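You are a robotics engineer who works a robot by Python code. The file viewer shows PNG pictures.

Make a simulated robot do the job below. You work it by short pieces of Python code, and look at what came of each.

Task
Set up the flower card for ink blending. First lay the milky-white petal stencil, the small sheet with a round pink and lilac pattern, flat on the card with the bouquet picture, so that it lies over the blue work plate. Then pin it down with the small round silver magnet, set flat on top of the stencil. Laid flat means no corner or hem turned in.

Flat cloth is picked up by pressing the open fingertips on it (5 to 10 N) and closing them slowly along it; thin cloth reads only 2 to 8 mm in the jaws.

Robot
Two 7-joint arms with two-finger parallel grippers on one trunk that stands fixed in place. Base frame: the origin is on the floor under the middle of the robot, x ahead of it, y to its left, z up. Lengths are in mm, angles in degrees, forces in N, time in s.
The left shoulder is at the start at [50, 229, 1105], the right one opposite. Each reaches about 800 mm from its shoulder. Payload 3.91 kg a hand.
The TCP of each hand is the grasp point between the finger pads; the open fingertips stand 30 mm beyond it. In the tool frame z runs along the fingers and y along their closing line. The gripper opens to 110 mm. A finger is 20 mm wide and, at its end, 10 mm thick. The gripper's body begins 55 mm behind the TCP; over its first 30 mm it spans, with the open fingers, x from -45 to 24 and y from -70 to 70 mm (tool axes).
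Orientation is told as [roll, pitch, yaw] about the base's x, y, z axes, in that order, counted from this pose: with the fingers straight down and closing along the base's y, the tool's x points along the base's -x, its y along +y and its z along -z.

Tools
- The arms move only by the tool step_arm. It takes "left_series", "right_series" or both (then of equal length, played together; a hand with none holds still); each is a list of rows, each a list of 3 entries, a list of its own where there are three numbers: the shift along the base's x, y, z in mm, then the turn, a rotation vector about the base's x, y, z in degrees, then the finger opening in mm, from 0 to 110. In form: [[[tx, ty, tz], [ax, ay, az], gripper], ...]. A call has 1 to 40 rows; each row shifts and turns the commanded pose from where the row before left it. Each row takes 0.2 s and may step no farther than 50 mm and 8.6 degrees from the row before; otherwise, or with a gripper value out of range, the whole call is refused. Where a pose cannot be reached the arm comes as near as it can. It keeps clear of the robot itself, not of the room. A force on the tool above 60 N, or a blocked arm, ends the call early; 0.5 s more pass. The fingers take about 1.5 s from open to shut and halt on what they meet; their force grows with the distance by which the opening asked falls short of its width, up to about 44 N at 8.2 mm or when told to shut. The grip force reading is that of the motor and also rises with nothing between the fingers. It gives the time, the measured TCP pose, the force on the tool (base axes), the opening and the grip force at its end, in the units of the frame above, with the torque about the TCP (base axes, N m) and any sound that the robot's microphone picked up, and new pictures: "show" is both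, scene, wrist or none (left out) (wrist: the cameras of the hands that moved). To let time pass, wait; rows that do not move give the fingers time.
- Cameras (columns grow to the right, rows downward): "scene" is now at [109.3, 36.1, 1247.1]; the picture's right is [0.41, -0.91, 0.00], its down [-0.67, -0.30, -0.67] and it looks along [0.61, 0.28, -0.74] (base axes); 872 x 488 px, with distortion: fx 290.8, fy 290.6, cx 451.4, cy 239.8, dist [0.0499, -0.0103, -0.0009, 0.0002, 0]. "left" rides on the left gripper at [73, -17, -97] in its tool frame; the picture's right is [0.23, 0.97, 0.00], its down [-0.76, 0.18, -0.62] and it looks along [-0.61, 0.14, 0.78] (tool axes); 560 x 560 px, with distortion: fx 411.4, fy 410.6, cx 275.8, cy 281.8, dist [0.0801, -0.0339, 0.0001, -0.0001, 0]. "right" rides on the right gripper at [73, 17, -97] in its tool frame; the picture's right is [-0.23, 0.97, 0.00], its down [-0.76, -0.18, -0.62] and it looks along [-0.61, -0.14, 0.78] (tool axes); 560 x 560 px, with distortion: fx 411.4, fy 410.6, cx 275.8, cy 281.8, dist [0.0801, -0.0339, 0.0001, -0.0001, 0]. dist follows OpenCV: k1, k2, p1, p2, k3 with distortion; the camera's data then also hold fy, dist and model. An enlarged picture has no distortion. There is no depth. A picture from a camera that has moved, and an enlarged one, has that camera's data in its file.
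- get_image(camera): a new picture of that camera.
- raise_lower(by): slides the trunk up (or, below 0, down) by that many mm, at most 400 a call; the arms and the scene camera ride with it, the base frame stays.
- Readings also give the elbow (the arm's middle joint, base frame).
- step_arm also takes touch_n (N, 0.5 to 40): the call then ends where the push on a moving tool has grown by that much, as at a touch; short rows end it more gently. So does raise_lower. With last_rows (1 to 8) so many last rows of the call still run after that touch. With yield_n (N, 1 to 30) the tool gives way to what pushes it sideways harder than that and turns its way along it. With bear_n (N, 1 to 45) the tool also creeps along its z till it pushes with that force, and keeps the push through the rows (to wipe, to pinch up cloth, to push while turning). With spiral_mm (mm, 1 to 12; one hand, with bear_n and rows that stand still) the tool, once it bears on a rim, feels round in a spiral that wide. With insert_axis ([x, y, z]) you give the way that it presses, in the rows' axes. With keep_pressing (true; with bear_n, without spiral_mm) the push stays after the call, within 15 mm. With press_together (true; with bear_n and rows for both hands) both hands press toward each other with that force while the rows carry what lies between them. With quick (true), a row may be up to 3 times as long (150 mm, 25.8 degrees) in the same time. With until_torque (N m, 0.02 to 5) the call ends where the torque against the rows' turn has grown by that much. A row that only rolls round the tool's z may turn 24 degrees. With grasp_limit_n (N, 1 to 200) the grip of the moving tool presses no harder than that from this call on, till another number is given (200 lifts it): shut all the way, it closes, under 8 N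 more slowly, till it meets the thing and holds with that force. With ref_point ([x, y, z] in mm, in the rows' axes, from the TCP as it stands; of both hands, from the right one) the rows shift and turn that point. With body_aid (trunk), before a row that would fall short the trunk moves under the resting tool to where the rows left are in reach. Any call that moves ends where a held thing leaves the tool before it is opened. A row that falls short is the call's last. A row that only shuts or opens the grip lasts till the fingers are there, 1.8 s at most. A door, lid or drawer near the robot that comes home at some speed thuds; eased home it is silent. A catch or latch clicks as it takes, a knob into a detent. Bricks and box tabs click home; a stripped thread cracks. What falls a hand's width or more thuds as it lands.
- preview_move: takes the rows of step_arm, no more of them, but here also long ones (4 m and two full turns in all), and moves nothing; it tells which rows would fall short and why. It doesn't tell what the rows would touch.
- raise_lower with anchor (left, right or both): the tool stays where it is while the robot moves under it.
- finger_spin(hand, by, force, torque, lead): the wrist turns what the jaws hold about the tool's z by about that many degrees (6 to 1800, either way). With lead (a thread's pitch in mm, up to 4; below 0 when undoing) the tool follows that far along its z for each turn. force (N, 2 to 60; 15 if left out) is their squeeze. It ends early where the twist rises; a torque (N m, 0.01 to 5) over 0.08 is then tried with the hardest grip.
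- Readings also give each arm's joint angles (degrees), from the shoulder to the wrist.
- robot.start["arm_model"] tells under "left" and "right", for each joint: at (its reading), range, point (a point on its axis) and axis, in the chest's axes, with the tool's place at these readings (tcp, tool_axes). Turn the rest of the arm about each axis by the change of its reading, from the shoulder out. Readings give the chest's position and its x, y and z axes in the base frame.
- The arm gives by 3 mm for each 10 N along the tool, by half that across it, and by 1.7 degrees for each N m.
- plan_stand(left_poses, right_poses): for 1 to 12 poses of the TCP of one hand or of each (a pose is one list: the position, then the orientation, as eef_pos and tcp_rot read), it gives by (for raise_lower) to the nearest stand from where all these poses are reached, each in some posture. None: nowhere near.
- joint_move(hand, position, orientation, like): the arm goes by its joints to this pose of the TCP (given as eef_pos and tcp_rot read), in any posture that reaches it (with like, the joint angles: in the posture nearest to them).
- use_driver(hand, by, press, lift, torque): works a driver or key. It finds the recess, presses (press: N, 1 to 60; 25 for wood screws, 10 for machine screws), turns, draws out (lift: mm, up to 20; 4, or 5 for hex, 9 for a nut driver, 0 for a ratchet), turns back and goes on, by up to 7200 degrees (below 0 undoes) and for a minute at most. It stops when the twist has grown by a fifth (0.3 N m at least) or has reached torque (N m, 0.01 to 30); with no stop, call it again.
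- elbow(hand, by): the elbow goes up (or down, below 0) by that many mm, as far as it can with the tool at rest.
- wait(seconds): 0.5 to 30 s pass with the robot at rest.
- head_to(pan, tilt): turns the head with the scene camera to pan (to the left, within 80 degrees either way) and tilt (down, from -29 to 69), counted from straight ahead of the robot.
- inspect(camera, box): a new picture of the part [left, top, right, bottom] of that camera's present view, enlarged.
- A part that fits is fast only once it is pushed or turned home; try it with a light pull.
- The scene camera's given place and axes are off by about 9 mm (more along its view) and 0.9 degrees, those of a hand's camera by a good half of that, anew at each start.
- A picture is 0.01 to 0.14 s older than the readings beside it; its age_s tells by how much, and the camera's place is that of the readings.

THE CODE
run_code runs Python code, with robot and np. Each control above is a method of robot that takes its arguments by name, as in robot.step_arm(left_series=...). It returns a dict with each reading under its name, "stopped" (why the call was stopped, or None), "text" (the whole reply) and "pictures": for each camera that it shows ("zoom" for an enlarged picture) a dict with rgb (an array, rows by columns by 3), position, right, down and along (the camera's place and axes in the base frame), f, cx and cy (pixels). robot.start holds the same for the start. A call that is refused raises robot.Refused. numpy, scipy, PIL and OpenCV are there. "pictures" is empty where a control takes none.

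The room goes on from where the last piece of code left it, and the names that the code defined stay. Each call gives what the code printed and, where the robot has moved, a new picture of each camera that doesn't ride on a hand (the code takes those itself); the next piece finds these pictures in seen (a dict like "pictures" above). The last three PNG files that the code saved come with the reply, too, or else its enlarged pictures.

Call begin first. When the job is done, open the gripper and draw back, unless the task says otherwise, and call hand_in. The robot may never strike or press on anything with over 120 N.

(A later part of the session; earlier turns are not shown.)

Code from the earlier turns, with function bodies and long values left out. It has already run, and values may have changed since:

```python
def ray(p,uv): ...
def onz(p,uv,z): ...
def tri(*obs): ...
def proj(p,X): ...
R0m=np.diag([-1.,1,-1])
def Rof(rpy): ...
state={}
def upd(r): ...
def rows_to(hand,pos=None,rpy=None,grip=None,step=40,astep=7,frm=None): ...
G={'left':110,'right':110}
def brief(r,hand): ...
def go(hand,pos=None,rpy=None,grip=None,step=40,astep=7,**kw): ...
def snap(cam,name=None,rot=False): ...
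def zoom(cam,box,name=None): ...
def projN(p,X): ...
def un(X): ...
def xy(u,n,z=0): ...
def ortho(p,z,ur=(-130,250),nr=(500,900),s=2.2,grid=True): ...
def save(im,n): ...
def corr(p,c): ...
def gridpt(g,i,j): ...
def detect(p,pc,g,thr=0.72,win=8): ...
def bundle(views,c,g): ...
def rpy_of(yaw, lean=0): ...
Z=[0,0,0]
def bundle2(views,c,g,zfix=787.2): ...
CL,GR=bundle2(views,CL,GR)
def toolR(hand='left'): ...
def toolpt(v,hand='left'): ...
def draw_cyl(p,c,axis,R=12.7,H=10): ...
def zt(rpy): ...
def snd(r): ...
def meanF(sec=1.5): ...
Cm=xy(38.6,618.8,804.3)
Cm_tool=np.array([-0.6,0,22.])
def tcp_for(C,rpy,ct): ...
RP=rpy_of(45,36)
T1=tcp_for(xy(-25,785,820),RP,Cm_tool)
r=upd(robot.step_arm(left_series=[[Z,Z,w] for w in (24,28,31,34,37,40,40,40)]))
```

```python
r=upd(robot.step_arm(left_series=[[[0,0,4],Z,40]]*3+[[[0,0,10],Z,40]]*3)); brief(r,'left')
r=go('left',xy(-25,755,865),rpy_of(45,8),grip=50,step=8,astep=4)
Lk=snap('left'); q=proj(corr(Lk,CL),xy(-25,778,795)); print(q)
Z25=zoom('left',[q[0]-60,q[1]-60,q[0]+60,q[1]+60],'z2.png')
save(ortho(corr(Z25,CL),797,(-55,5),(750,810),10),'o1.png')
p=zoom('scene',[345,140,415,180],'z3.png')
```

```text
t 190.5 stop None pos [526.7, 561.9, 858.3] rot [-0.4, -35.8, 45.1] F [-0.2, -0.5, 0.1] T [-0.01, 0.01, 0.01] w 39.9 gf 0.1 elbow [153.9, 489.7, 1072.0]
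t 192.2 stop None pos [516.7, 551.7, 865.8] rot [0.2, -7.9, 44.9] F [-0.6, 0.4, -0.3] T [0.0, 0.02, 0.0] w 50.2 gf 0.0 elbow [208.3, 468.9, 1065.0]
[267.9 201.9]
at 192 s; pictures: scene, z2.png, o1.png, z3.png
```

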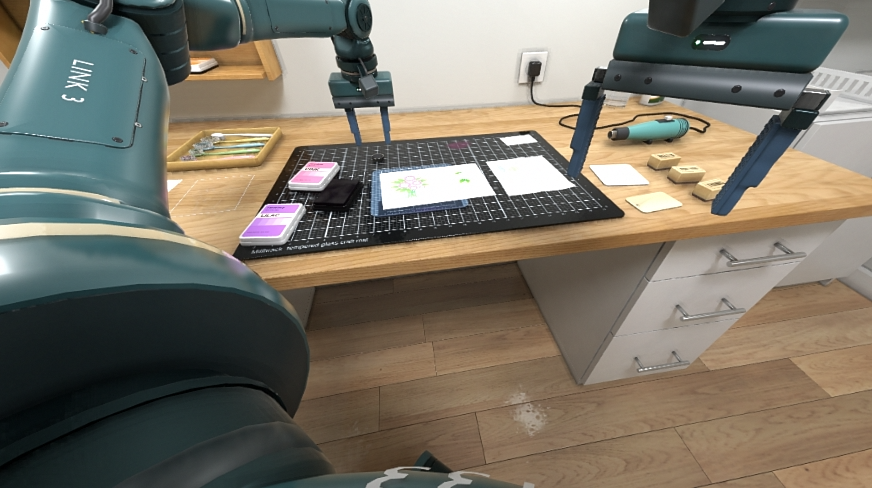

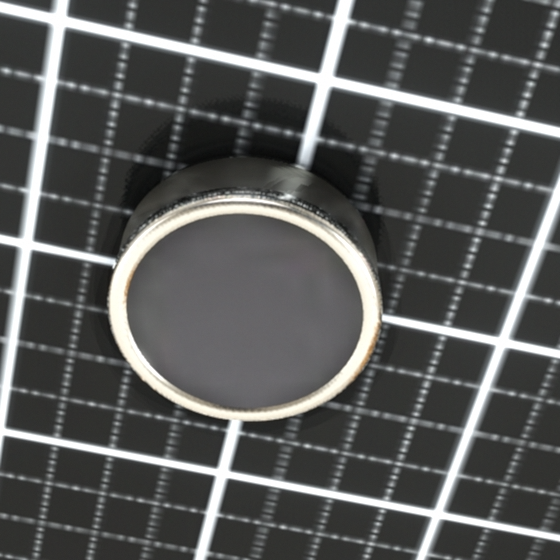

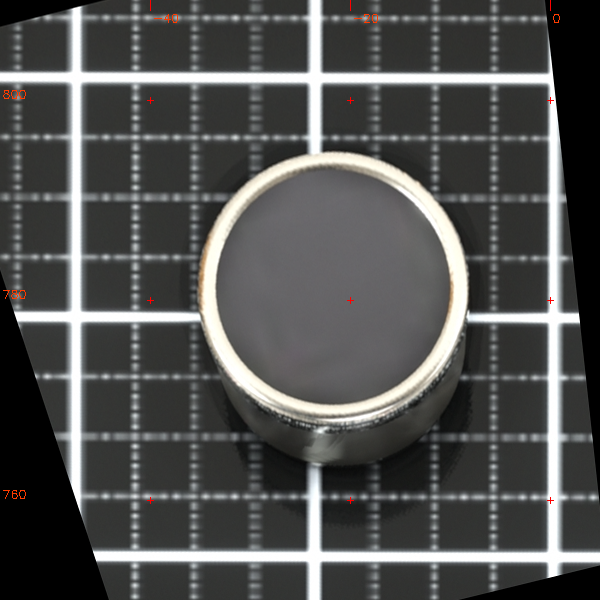

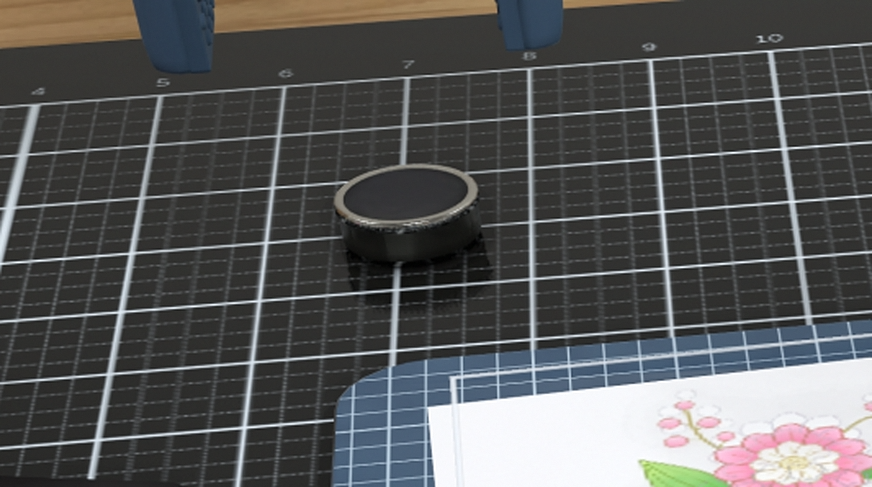

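```python
L1=33; RA=rpy_of(45,L1)
s,c=np.sin(np.radians(L1)),np.cos(np.radians(L1))
nT=781.3-(30*s-9*c)-1.5; zT=787.2+30*c+9*s; print(nT,zT)
r=go('left',xy(-22.3,nT,850),RA,step=8,astep=4); print(un(r['left_eef_pos']))
def creep(target,rpy=None,step=3,gain=0.8,**kw):
    e=np.array(target)-np.array(state['left_eef_pos']); e[:2]*=gain
    n=int(max(1,np.ceil(np.linalg.norm(e)/step)))
    r=upd(robot.step_arm(left_series=[[(e/n).tolist(),Z,G['left']]]*n+[[Z,Z,G['left']]]*2,**kw)); brief(r,'left'); snd(r); print(un(r['left_eef_pos'])); return r
r=creep(xy(-22.3,nT,826))
r=creep(xy(-22.3,nT,812),step=0.8,gain=0.6,touch_n=2.5)
p=zoom('left',[150,120,390,360],'z2.png')
print(proj(corr(p,CL),xy(-21.7,781.3,797)))
```

```text
771.0088640610579 817.261868353498
t 194.0 stop None pos [529.8, 561.1, 848.9] rot [-0.1, -33.4, 45.4] F [0.3, 0.8, -0.3] T [0.05, -0.02, 0.01] w 50.2 gf 0.0 elbow [161.8, 488.1, 1069.1]
[-22.1 771.4 848.9]
t 196.1 stop None pos [530.6, 559.9, 825.4] rot [0.1, -33.3, 45.3] F [0.2, -0.2, 0.4] T [0.02, 0.0, 0.03] w 50.2 gf 0.0 elbow [166.6, 491.9, 1063.1]
[-20.7 771.1 825.4]
t 199.4 stop stopped in row 14 (left hand): the force on the tool changed by as much as was asked; the commanded pose now lies on the row's line, as far along as the tool got pos [530.3, 559.9, 817.8] rot [0.0, -33.3, 45.3] F [0.6, -0.7, 0.7] T [0.02, 0.02, 0.0] w 50.2 gf 0.1 elbow [170.2, 491.7, 1061.5]
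[-20.9 770.9 817.8]
[291.  267.5]
at 199 s; pictures: scene, z2.png
```

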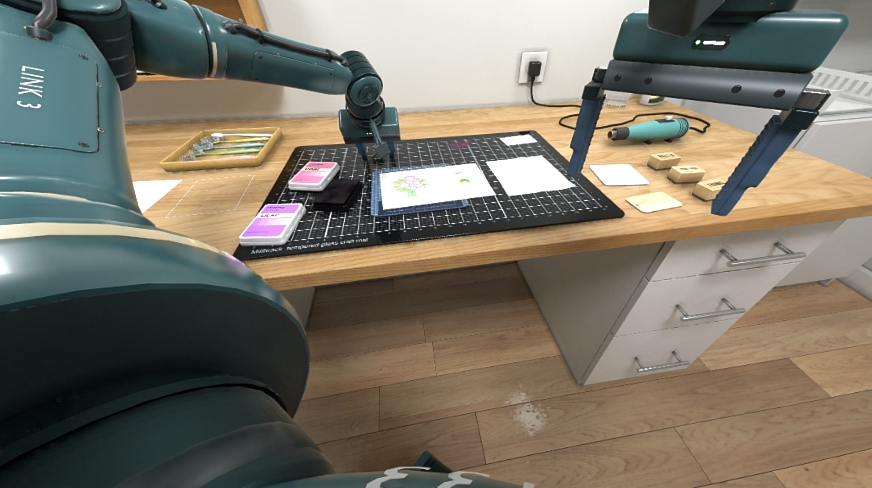

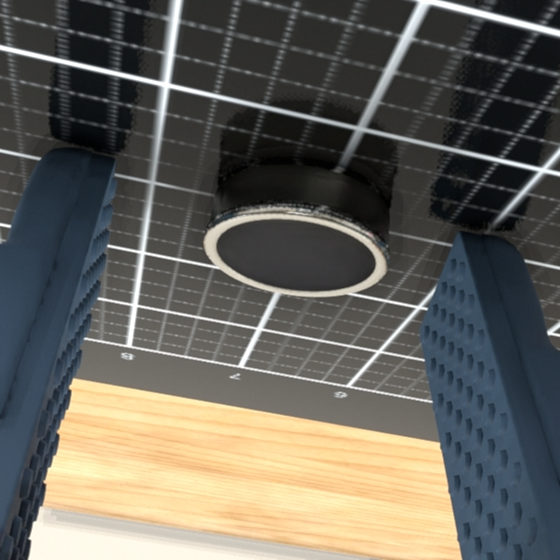

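```python
r=upd(robot.step_arm(left_series=[[xy(-1.5,0,0.3).tolist(),Z,50]]+[[Z,Z,w] for w in (45,40,35,31,28,25,21,15,15)],grasp_limit_n=20)); brief(r,'left'); snd(r); G['left']=15
Ct=toolR().T@(xy(-21.7,781.3,792)-np.array(r['left_eef_pos'])); Ct[1]=0; print(Ct)
mt=toolR().T@np.array([0,0,1.])
p=zoom('left',[170,140,370,340],'z1.png')
r=upd(robot.step_arm(left_series=[[[0,0,2.5],Z,15]]*4)); brief(r,'left'); snd(r)
r=upd(robot.wait(seconds=2)); brief(r,'left')
p=zoom('left',[170,140,370,340],'z2.png')
```

```text
t 201.7 stop None pos [529.9, 562.3, 816.8] rot [0.1, -33.3, 45.3] F [-0.6, 0.3, 0.8] T [0.01, 0.02, 0.02] w 26.0 gf 17.4 elbow [170.3, 490.5, 1058.8]
[ 6.1  0.  25.7]
t 202.8 stop None pos [528.1, 561.9, 828.7] rot [0.1, -33.3, 45.4] F [1.1, 0.7, -0.6] T [0.0, 0.01, -0.01] w 26.0 gf 16.9 elbow [164.5, 490.3, 1066.8]
t 204.8 stop None pos [528.1, 561.9, 828.5] rot [0.0, -33.3, 45.3] F [0.7, 0.2, -1.0] T [-0.02, 0.01, 0.0] w 26.0 gf 17.3 elbow [164.5, 490.3, 1066.8]
at 205 s; pictures: scene, z1.png, z2.png
```

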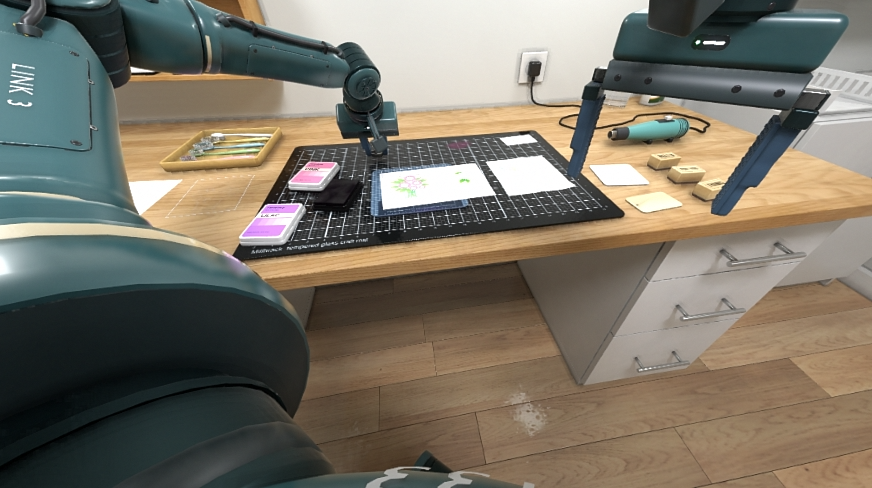

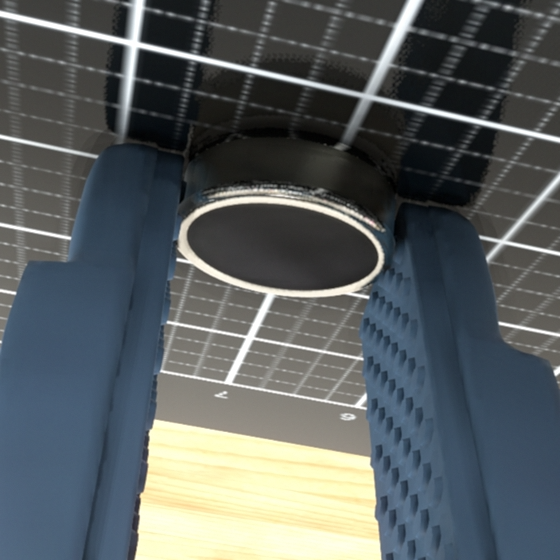

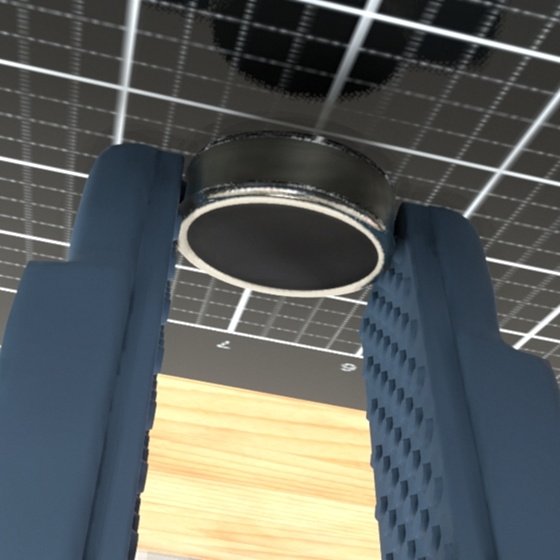

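```python
r=go('left',xy(-10,780,845),rpy_of(45,25),step=6,astep=3); snd(r); print(r['left_joint angles'])
ax=toolR()[:,2]
rows=[[Z,(ax*180/24).tolist(),15]]*24
print(robot.preview_move(left_series=rows)['text'])
RB=[0,55,-135]
print(Rof(RB).as_matrix()@R0m@mt)
r=upd(robot.step_arm(left_series=rows)); brief(r,'left'); snd(r); print(r['left_joint angles'])
p=zoom('left',[170,140,370,340],'z2.png')
TB=tcp_for(xy(-10,800,818),RB,Ct); print(un(TB))
print(robot.preview_move(left_series=rows_to('left',TB,RB,step=6,astep=3)+[[[0,0,-20],Z,15]])['text'])
```

```text
t 206.0 stop None pos [545.1, 559.3, 842.8] rot [-0.3, -24.9, 44.7] F [0.2, -0.5, 0.3] T [0.04, -0.03, 0.03] w 26.0 gf 17.5 elbow [191.3, 478.6, 1066.1]
[-44.1, 125.2, 26.6, 70.3, 102.4, -60.8, 49.5]
every row is in reach
[-0.7 -0.7  0. ]
t 211.3 stop None pos [545.1, 558.6, 843.7] rot [0.7, 24.9, -135.3] F [0.4, 0.1, 0.2] T [0.03, 0.04, 0.0] w 26.0 gf 16.8 elbow [187.5, 485.4, 1048.0]
[-47.2, 122.1, 34.5, 70.2, 97.6, -64.4, -130.3]
[-10.  775.5 827.7]
every row is in reach
at 211 s; pictures: scene, z2.png
```

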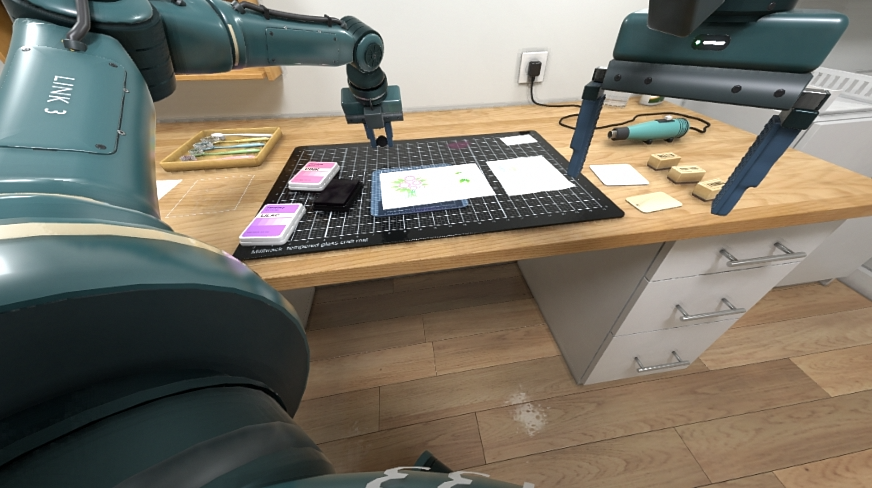

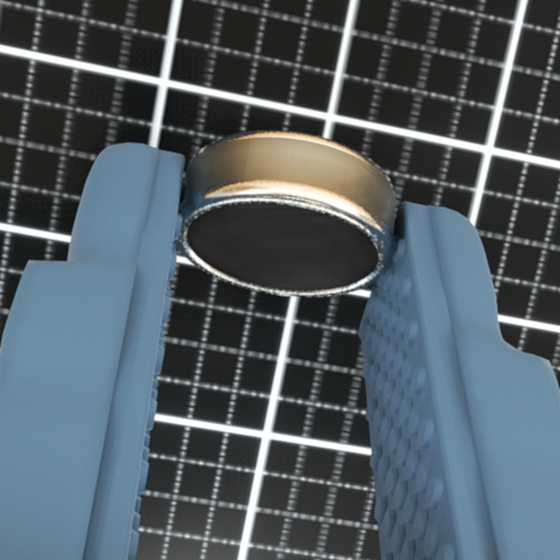

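```python
TB=tcp_for(xy(-10,805,822),RB,Ct)
r=go('left',TB,RB,step=6,astep=2.5); snd(r); print(un(r['left_eef_pos']),r['left_joint angles'])
p=zoom('left',[170,140,370,340],'z2.png')
p=zoom('scene',[310,90,450,200],'z3.png')
print(un(toolpt([-45,0,-55])),un(toolpt([-9,0,30])),un(toolpt(Ct)))
```

```text
t 214.4 stop None pos [545.7, 558.4, 832.7] rot [0.5, 54.8, -134.6] F [0.8, -0.2, -0.7] T [-0.04, -0.01, 0.03] w 26.0 gf 17.1 elbow [158.1, 505.4, 1040.6]
[ -9.  780.7 832.7] [-40.9, 116.1, 23.8, 94.2, 48.5, -54.3, -88.7]
[ -9.  709.8 827.6] [ -8.9 800.  808.1] [ -8.9 805.2 822.9]
at 214 s; pictures: scene, z2.png, z3.png
```

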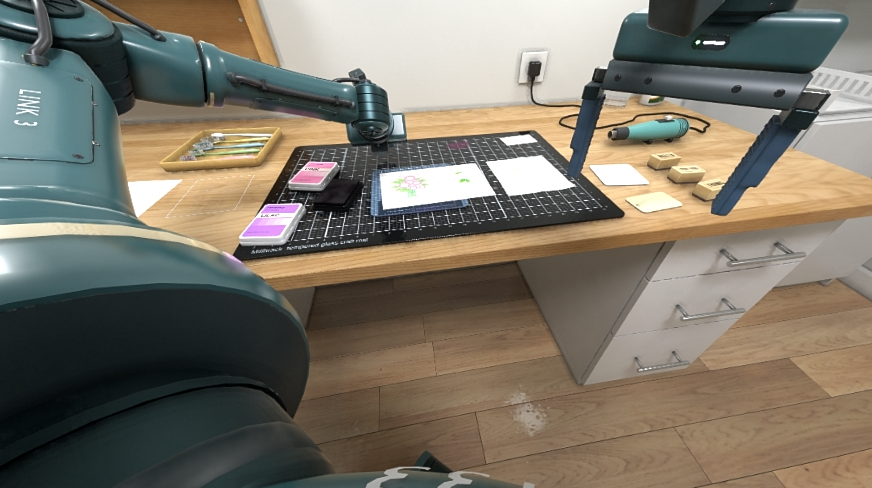

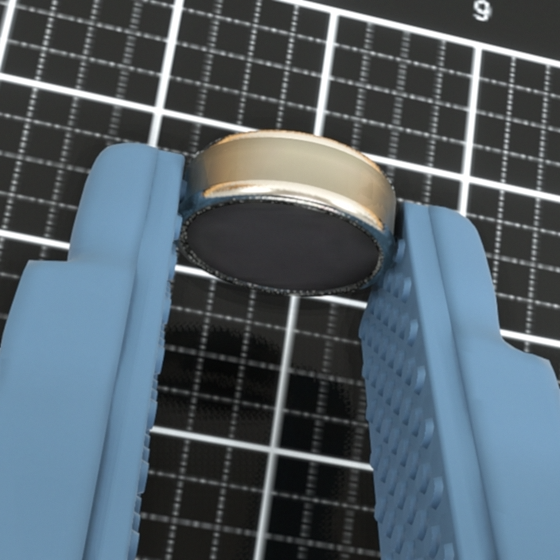

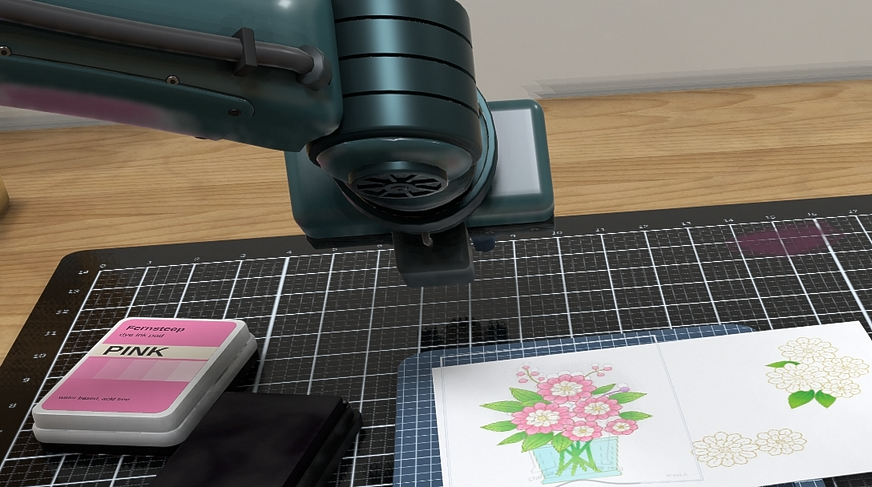

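```python
r=upd(robot.step_arm(left_series=[[[0,0,-2.5],Z,15]]*5+[[Z,Z,15]],touch_n=3)); brief(r,'left')
r=upd(robot.step_arm(left_series=[[[0,0,-0.7],Z,15]]*18,touch_n=2.5)); brief(r,'left'); snd(r)
print(un(toolpt([-9,0,30])),un(toolpt(Ct)))
p=zoom('left',[170,140,370,340],'z1.png')
if r['stopped'] and un(toolpt(Ct))[2]<804:
    r=upd(robot.step_arm(left_series=[[Z,Z,w] for w in (24,28,31,34,37,40,44,48,48)])); brief(r,'left'); snd(r); G['left']=48
    r=upd(robot.wait(seconds=1))
p=zoom('left',[150,120,390,360],'z2.png')
```

```text
t 215.7 stop None pos [546.4, 559.2, 819.8] rot [0.5, 54.8, -134.6] F [0.4, -0.4, 0.8] T [0.01, 0.01, -0.01] w 26.0 gf 16.9 elbow [161.8, 505.4, 1039.6]
t 219.2 stop stopped in row 15 (left hand): the force on the tool changed by as much as was asked; the commanded pose now lies on the row's line, as far along as the tool got pos [545.6, 559.1, 812.4] rot [0.3, 54.6, -134.5] F [0.3, -0.3, 0.1] T [0.01, 0.02, 0.02] w 26.0 gf 17.1 elbow [162.1, 505.3, 1033.8]
[ -9.6 800.4 787.7] [ -9.6 805.6 802.5]
t 221.6 stop None pos [545.5, 559.2, 812.5] rot [0.3, 54.6, -134.4] F [-0.7, 0.4, 0.6] T [-0.01, -0.02, 0.02] w 47.5 gf 0.1 elbow [160.6, 502.9, 1032.7]
at 223 s; pictures: scene, z1.png, z2.png
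```

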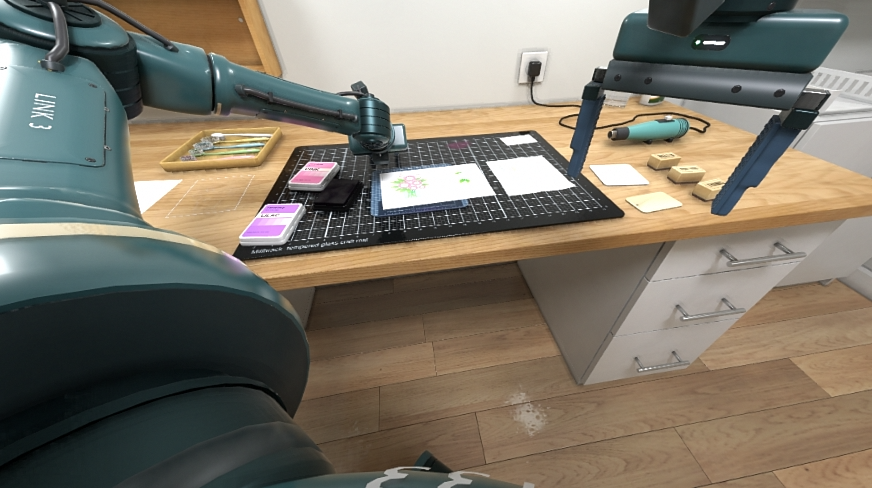

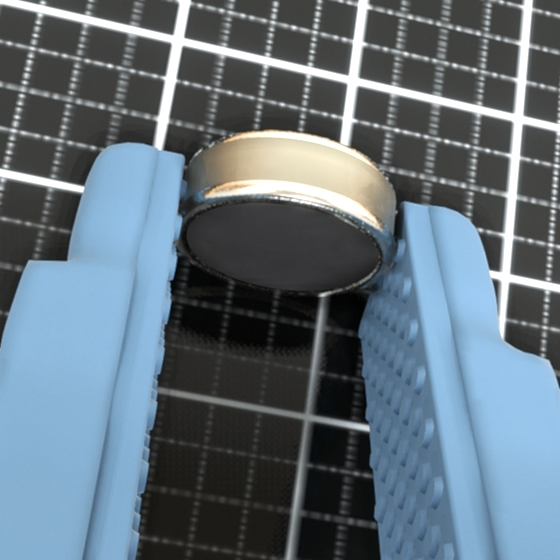

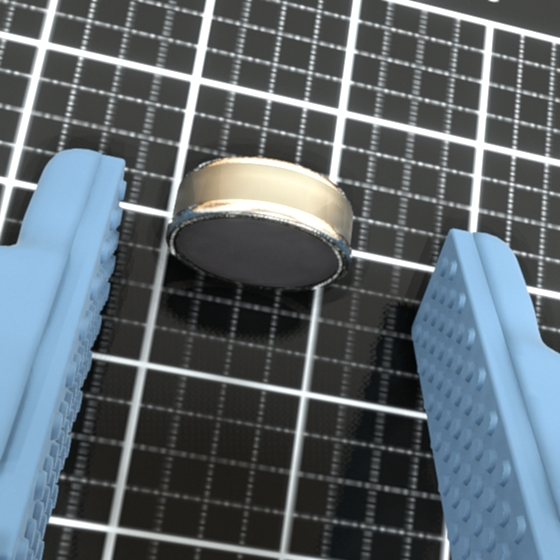

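```python
r=upd(robot.step_arm(left_series=[[[0,0,4],Z,48]]*7)); brief(r,'left')
RC=[0,16,-135]; Cb=np.array([0,0,22.])
TC=tcp_for(xy(-8,805,800.4+28),RC,Cb)
print(robot.preview_move(left_series=rows_to('left',TC,RC,step=6,astep=3)+[[[0,0,-15],Z,48]]*2)['text'])
r=go('left',TC,RC,step=6,astep=3); print(un(r['left_eef_pos']),r['left_joint angles'])
Lk=snap('left'); q=proj(corr(Lk,CL),xy(-8,805,800)); print(q)
Z26=zoom('left',[q[0]-70,q[1]-70,q[0]+70,q[1]+70],'z2.png')
save(ortho(corr(Z26,CL),800.4,(-40,20),(775,835),10),'o1.png')
p=zoom('scene',[345,125,425,175],'z3.png')
```

```text
t 224.3 stop None pos [545.8, 558.6, 839.8] rot [0.5, 54.7, -134.5] F [1.4, 0.1, 0.5] T [0.01, 0.0, 0.0] w 47.5 gf 0.1 elbow [157.8, 502.9, 1044.3]
every row is in reach
t 227.3 stop None pos [560.6, 570.5, 848.8] rot [-0.1, 15.9, -135.0] F [-0.6, 0.5, 0.4] T [-0.02, 0.0, 0.0] w 47.5 gf 0.1 elbow [232.2, 459.0, 1043.7]
[ -7.  799.8 848.8] [-56.8, 129.5, 38.7, 50.0, 111.9, -72.7, -144.4]
[263.8 219. ]
at 227 s; pictures: scene, z2.png, o1.png, z3.png
```

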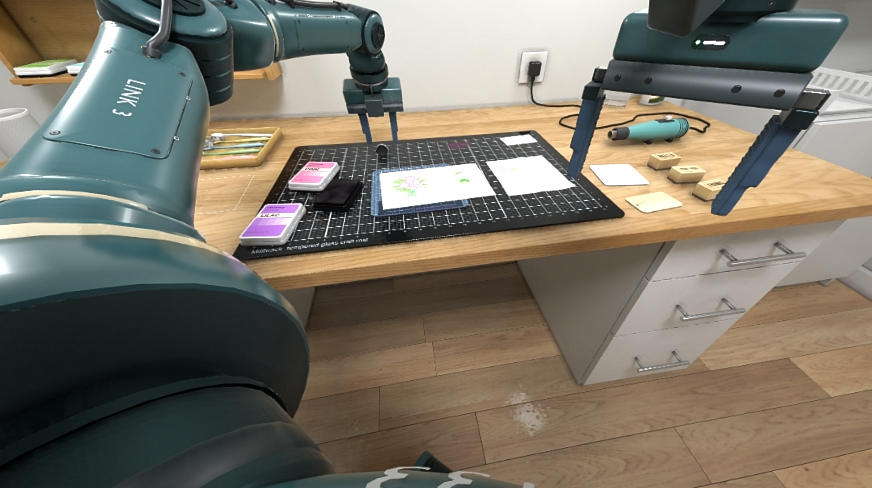

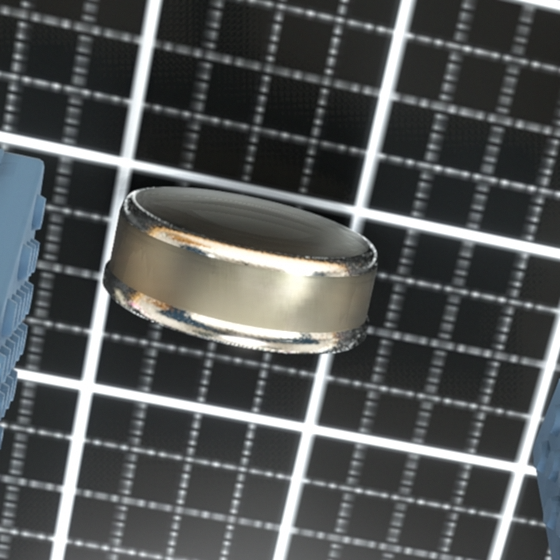

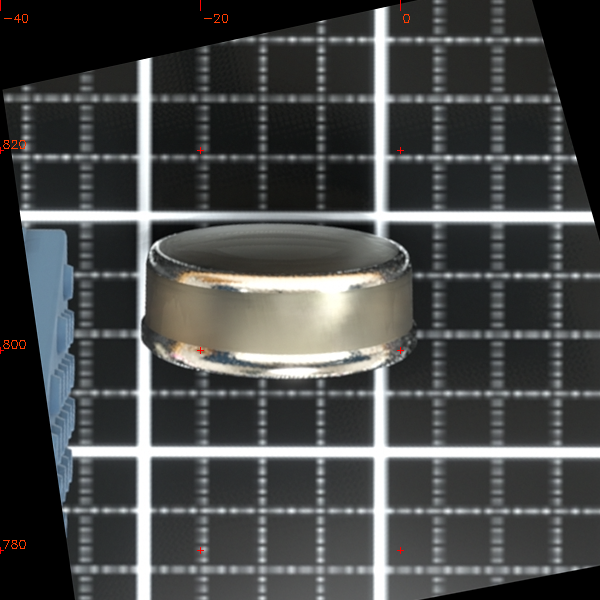

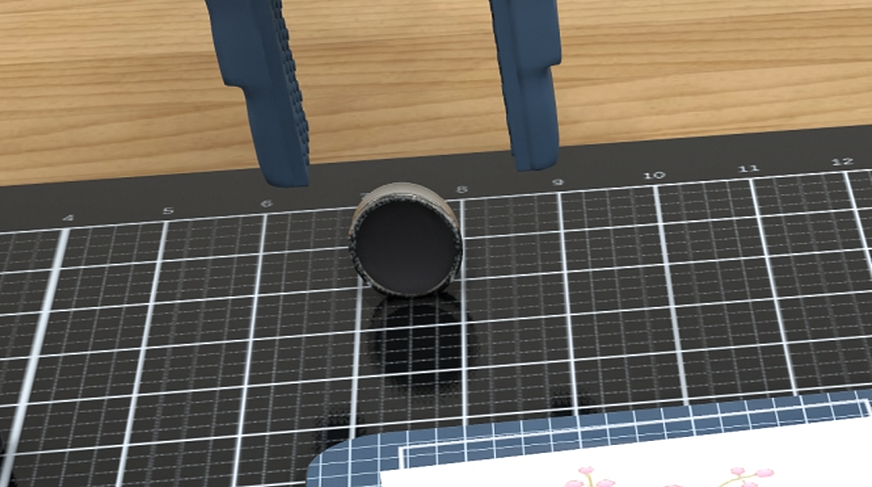

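```python
r=creep(xy(-11,799,830),step=4)
r=creep(xy(-11,799,820.8),step=1,gain=0.7,touch_n=2.5)
p=zoom('left',[150,120,390,360],'z1.png')
r=upd(robot.step_arm(left_series=[[Z,Z,w] for w in (44,40,35,31,28,25,21,15,15)],grasp_limit_n=22)); brief(r,'left'); snd(r); G['left']=15
Cb=toolR().T@(xy(-12,805,800.4)-np.array(r['left_eef_pos'])); Cb[1]=0; print(Cb)
r=upd(robot.step_arm(left_series=[[[0,0,3],Z,15]]*5)); brief(r,'left'); snd(r)
p=zoom('left',[170,140,370,340],'z2.png')
if r['left_width']>24:
    RD=[0,57,-135]
    r=go('left',tcp_for(xy(-12,803,816),RD,Cb),RD,step=6,astep=3); snd(r)
    print(un(toolpt([-45,0,-55])),un(toolpt([-9,0,30])),un(toolpt(Cb)))
    p=zoom('left',[170,140,370,340],'z3.png')
```

```text
t 228.8 stop None pos [556.6, 572.7, 830.2] rot [-0.2, 16.0, -135.0] F [0.4, 0.0, -0.2] T [0.01, -0.02, 0.0] w 47.5 gf 0.1 elbow [230.1, 467.5, 1039.0]
[-11.4 798.5 830.2]
t 231.4 stop None pos [556.3, 573.3, 821.7] rot [-0.1, 16.0, -135.0] F [-0.1, 0.5, 0.7] T [0.0, -0.01, 0.02] w 47.5 gf 0.1 elbow [230.0, 464.9, 1036.2]
[-12.  798.7 821.7]
t 233.6 stop None pos [556.3, 573.3, 821.7] rot [-0.1, 16.0, -135.0] F [0.4, 0.6, -0.2] T [0.01, 0.02, 0.01] w 26.1 gf 21.0 elbow [230.0, 464.9, 1036.2]
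[ 0.1  0.  22.2]
t 235.0 stop None pos [555.0, 572.8, 837.0] rot [-0.1, 16.0, -135.0] F [-1.0, -0.5, 0.2] T [0.0, -0.01, 0.0] w 26.1 gf 20.0 elbow [227.9, 465.6, 1040.1]
t 238.1 stop None pos [547.8, 563.6, 828.7] rot [0.0, 57.0, -134.7] F [-0.5, -0.7, 0.1] T [-0.03, 0.0, 0.01] w 26.1 gf 20.4 elbow [160.9, 500.4, 1042.4]
[-10.8 715.2 820.9] [-11.3 806.1 804.8] [-11.3 804.6 816.7]
at 238 s; pictures: scene, z1.png, z2.png, z3.png
```

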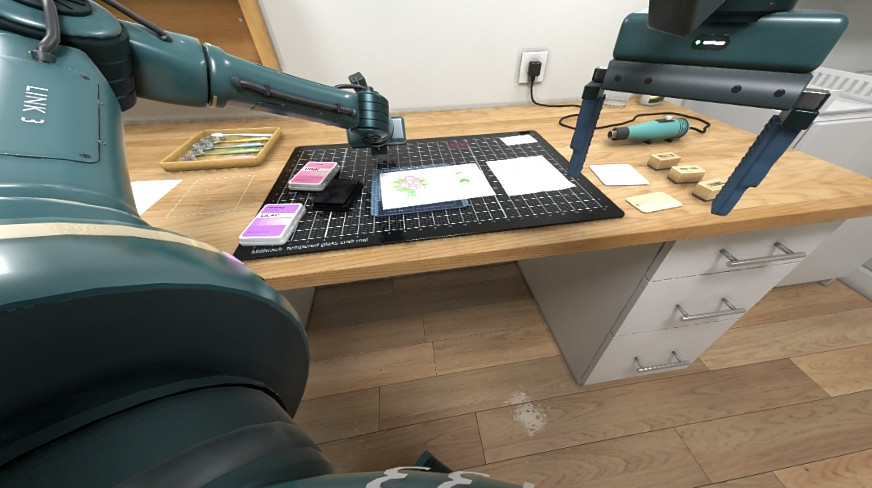

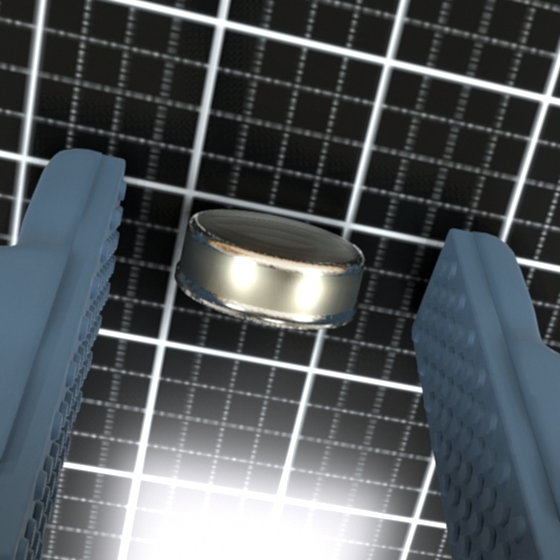

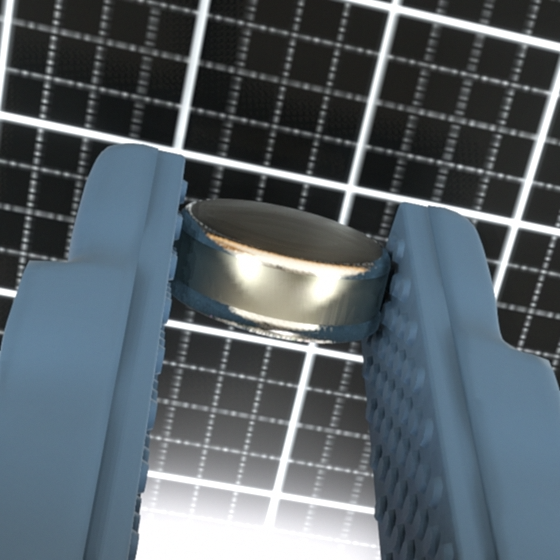

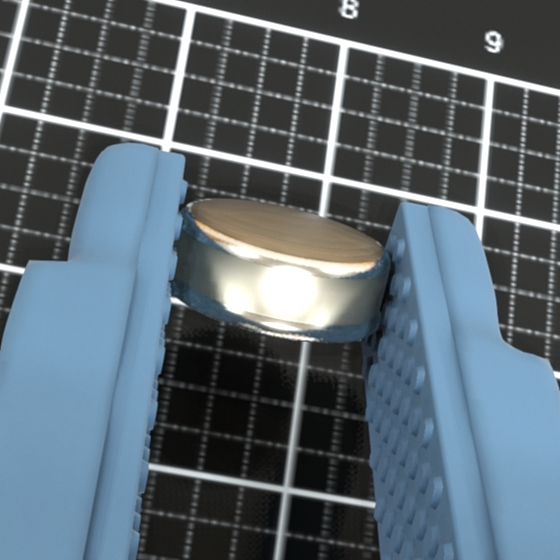

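```python
r=upd(robot.step_arm(left_series=[[[0,0,-2.5],Z,15]]*4+[[Z,Z,15]],touch_n=3)); brief(r,'left')
r=upd(robot.step_arm(left_series=[[[0,0,-0.7],Z,15]]*16,touch_n=2.5)); brief(r,'left'); snd(r)
print(un(toolpt([-9,0,30])),un(toolpt(Cb)))
if r['stopped'] and un(toolpt(Cb))[2]<803:
    r=upd(robot.step_arm(left_series=[[Z,Z,w] for w in (24,28,31,34,37,40,44,48,48)])); brief(r,'left'); snd(r); G['left']=48
    r=upd(robot.wait(seconds=1))
p=zoom('left',[150,140,390,380],'z2.png')
```

```text
t 239.3 stop None pos [547.8, 563.0, 817.0] rot [0.0, 57.0, -134.7] F [0.4, -0.2, -0.1] T [0.03, 0.03, 0.02] w 26.1 gf 20.6 elbow [163.8, 499.5, 1040.5]
t 242.3 stop stopped in row 13 (left hand): the force on the tool changed by as much as was asked; the commanded pose now lies on the row's line, as far along as the tool got pos [549.5, 562.9, 811.2] rot [0.0, 57.3, -134.8] F [0.4, -0.8, -0.1] T [0.0, 0.01, 0.0] w 26.1 gf 20.2 elbow [165.0, 499.4, 1040.0]
[ -9.5 807.  787.4] [ -9.5 805.3 799.3]
t 244.8 stop None pos [549.3, 563.8, 811.2] rot [0.0, 57.3, -134.8] F [-0.7, 0.4, -0.1] T [0.0, -0.01, -0.01] w 47.6 gf 0.0 elbow [171.0, 502.1, 1041.0]
at 246 s; pictures: scene, z2.png
```

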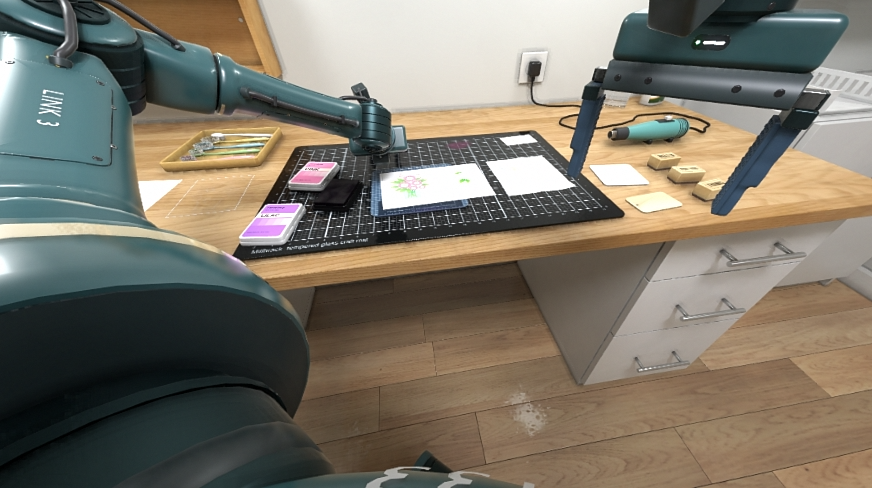

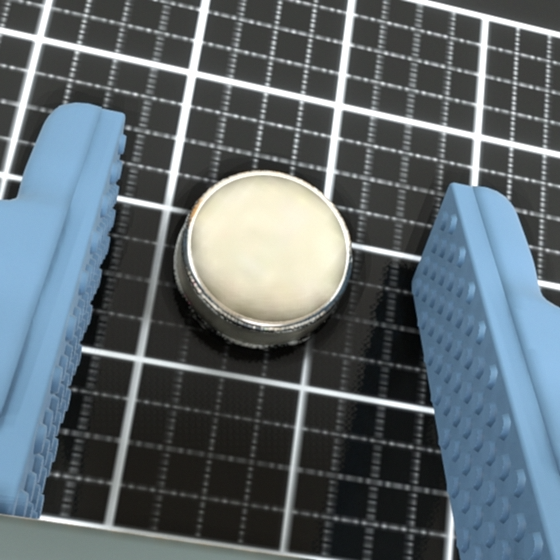

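```python
r=upd(robot.step_arm(left_series=[[[0,0,4],Z,48]]*3+[[[0,0,10],Z,48]]*3)); brief(r,'left')
r=go('left',xy(-10,775,870),[0,20,-135],step=8,astep=5)
ax=toolR()[:,2]
r=upd(robot.step_arm(left_series=[[Z,(-ax*180/14).tolist(),48]]*14)); brief(r,'left'); print(r['left_joint angles'])
RE=rpy_of(45,11)
print(robot.preview_move(left_series=rows_to('left',xy(-11,793,816),RE,step=10))['text'])
r=go('left',xy(-11,790,850),RE,step=6,astep=4); print(un(r['left_eef_pos']),r['left_joint angles'])
Lk=snap('left'); q=proj(corr(Lk,CL),xy(-10,797,795)); print(q)
Z27=zoom('left',[q[0]-70,q[1]-70,q[0]+70,q[1]+70])
save(ortho(corr(Z27,CL),797,(-40,20),(770,830),10),'o1.png')
p=zoom('scene',[355,135,485,220],'z3.png')
```

```text
t 247.4 stop None pos [547.2, 563.7, 852.8] rot [0.0, 57.3, -134.8] F [-0.7, 0.8, -0.5] T [0.01, -0.04, 0.0] w 47.6 gf 0.0 elbow [155.4, 496.9, 1052.6]
t 249.4 stop None pos [541.2, 554.6, 870.9] rot [0.0, 20.2, -135.1] F [0.7, -0.8, 0.2] T [-0.01, 0.01, -0.02] w 47.6 gf 0.1 elbow [195.6, 474.7, 1065.8]
t 252.6 stop None pos [541.5, 553.8, 870.5] rot [-0.3, -20.4, 45.3] F [0.1, -0.4, -0.1] T [0.0, 0.02, -0.02] w 47.6 gf 0.0 elbow [200.8, 455.5, 1097.0]
[-40.7, 131.9, 18.2, 65.2, 117.4, -63.2, 42.5]
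every row is in reach
t 253.9 stop None pos [552.1, 567.3, 850.7] rot [-0.1, -11.1, 44.8] F [0.2, -0.6, 0.2] T [0.0, 0.0, 0.01] w 47.6 gf 0.1 elbow [240.2, 443.7, 1060.1]
[-10.7 791.5 850.7] [-54.3, 134.3, 25.3, 46.7, 127.6, -73.1, 29.9]
[271.9 189.3]
at 254 s; pictures: scene, o1.png, z3.png
```

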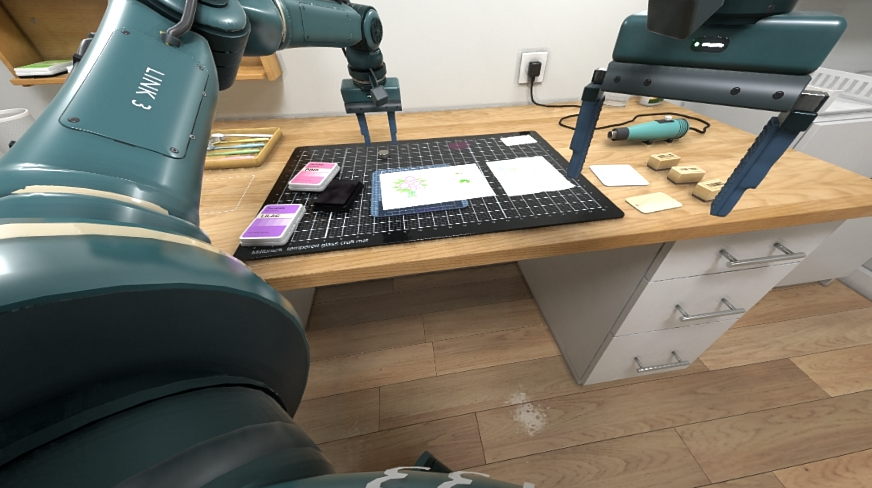

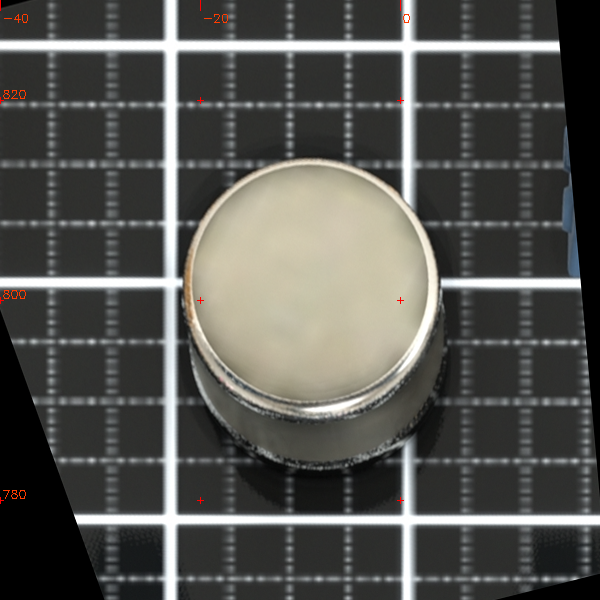

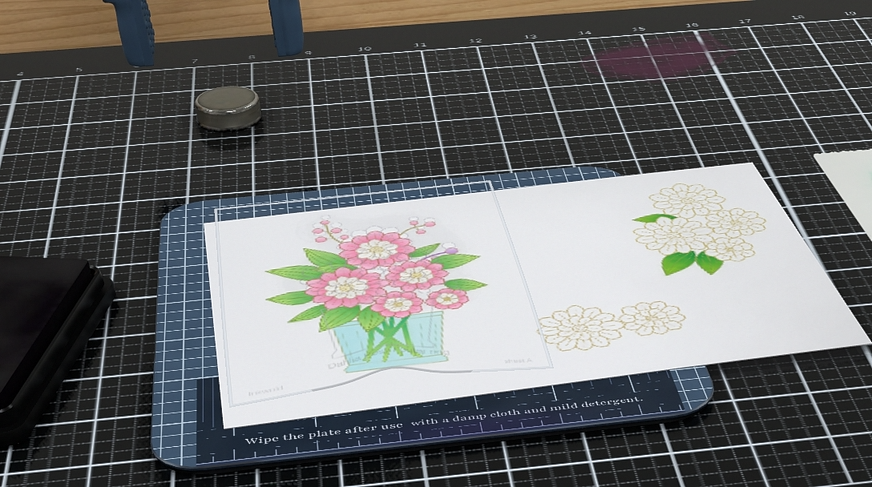

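```python
RE=rpy_of(45,13)
r=go('left',xy(-9.8,797,838),RE,step=4,astep=2)
r=creep(xy(-9.8,797,827),step=3)
r=creep(xy(-9.8,797,820.3),step=1,gain=0.6,touch_n=2.5); print(r['left_joint angles'])
r=upd(robot.step_arm(left_series=[[Z,Z,w] for w in (44,40,35,31,28,25,21,15,15)],grasp_limit_n=18)); brief(r,'left'); snd(r); G['left']=15
PG=np.array(r['left_eef_pos']); RGp=list(r['left_tcp_rot']); print(un(PG))
p=zoom('left',[170,140,370,340],'z1.png')
r=upd(robot.step_arm(left_series=[[[0,0,3],Z,15]]*4+[[[0,0,6],Z,15]]*3)); brief(r,'left'); snd(r)
print(meanF(2).round(2).tolist())
p=zoom('left',[170,140,370,340],'z2.png')
```

```text
t 255.1 stop None pos [556.0, 569.7, 837.6] rot [0.2, -12.7, 44.8] F [0.2, 0.1, -0.4] T [0.04, 0.03, -0.02] w 47.6 gf 0.1 elbow [242.9, 447.0, 1053.5]
t 256.4 stop None pos [555.7, 570.4, 827.0] rot [0.3, -12.7, 44.8] F [0.5, -0.4, 0.1] T [0.03, -0.02, -0.02] w 47.6 gf 0.1 elbow [244.8, 444.8, 1054.8]
[-10.4 796.3 827. ]
t 258.4 stop None pos [556.2, 570.5, 819.4] rot [0.2, -12.7, 44.8] F [-0.6, -0.4, -0.4] T [0.03, -0.03, -0.01] w 47.6 gf 0.0 elbow [242.1, 448.4, 1048.9]
[-10.1 796.7 819.4]
[-57.2, 133.7, 25.3, 48.2, 126.5, -68.1, 31.3]
t 260.8 stop None pos [556.1, 570.9, 819.4] rot [0.2, -13.1, 44.7] F [1.1, -0.2, 0.4] T [0.01, 0.01, -0.01] w 25.6 gf 15.1 elbow [242.0, 449.5, 1050.1]
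[-10.5 796.9 819.4]
t 262.6 stop None pos [555.7, 569.8, 848.8] rot [0.2, -13.1, 44.7] F [-0.5, -0.1, -0.9] T [-0.01, -0.02, -0.01] w 25.6 gf 15.5 elbow [240.4, 444.0, 1059.9]
[0.04, -0.05, -0.1]
at 265 s; pictures: scene, z1.png, z2.png
```

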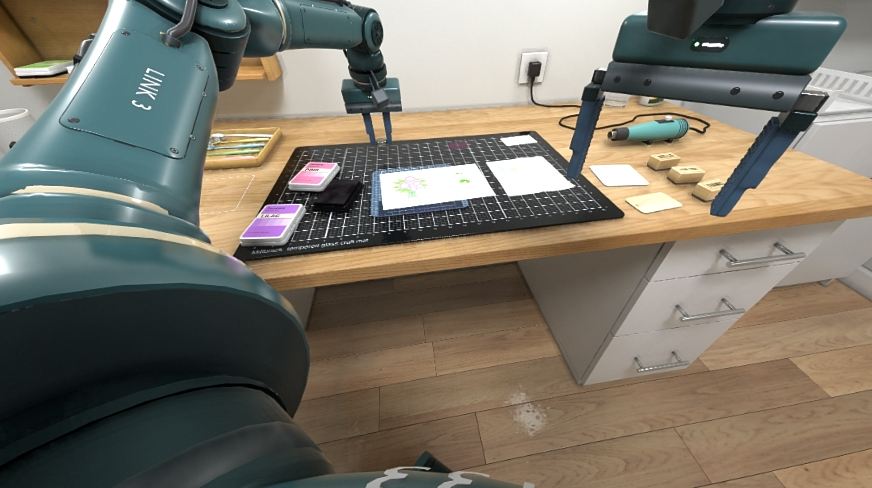

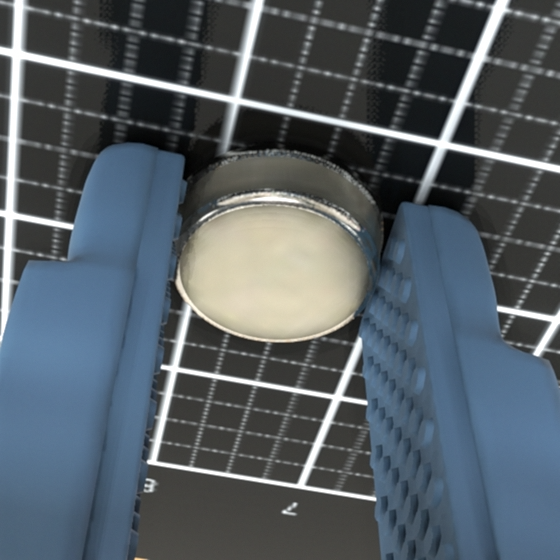

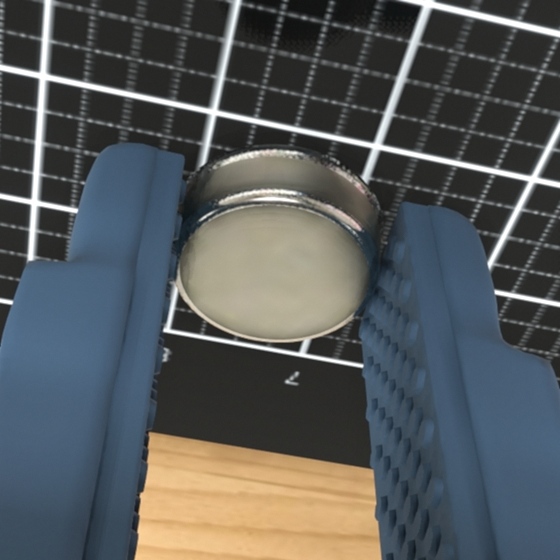

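```python
r=go('left',xy(40,600,850),[0,-13.1,44.7],step=12); snd(r); print(un(r['left_eef_pos']))
r=creep(xy(40,600,836),step=3,gain=0.6)
print('z',state['left_eef_pos'][2],meanF(1.5).round(2).tolist())
for zt_ in (831,828):
    r=upd(robot.step_arm(left_series=[[[0,0,(zt_-state['left_eef_pos'][2])/5],Z,15]]*5)); snd(r)
    F=meanF(1.5); print(un(state['left_eef_pos']),F.round(2).tolist())
p=zoom('left',[130,100,410,380],'z1.png')
p=zoom('scene',[375,165,445,215],'z2.png')
```

```text
t 268.4 stop None pos [451.9, 397.4, 850.9] rot [-0.2, -12.9, 44.8] F [-0.5, 1.4, 0.6] T [0.06, -0.04, 0.0] w 25.6 gf 15.4 elbow [149.4, 457.3, 1130.5]
[ 38.5 600.5 850.9]
t 269.9 stop None pos [452.5, 396.3, 834.5] rot [-0.2, -12.9, 44.8] F [-0.6, -1.0, 0.1] T [-0.03, 0.02, -0.01] w 25.6 gf 15.3 elbow [157.7, 458.7, 1128.0]
[ 39.7 600.2 834.5]
z 834.5 [-0.12, 0.13, -0.14]
[ 40.3 601.6 832.9] [-0.11, -0.14, -0.21]
[ 39.7 601.7 827.8] [-0.14, -0.08, -0.08]
at 277 s; pictures: scene, z1.png, z2.png
```

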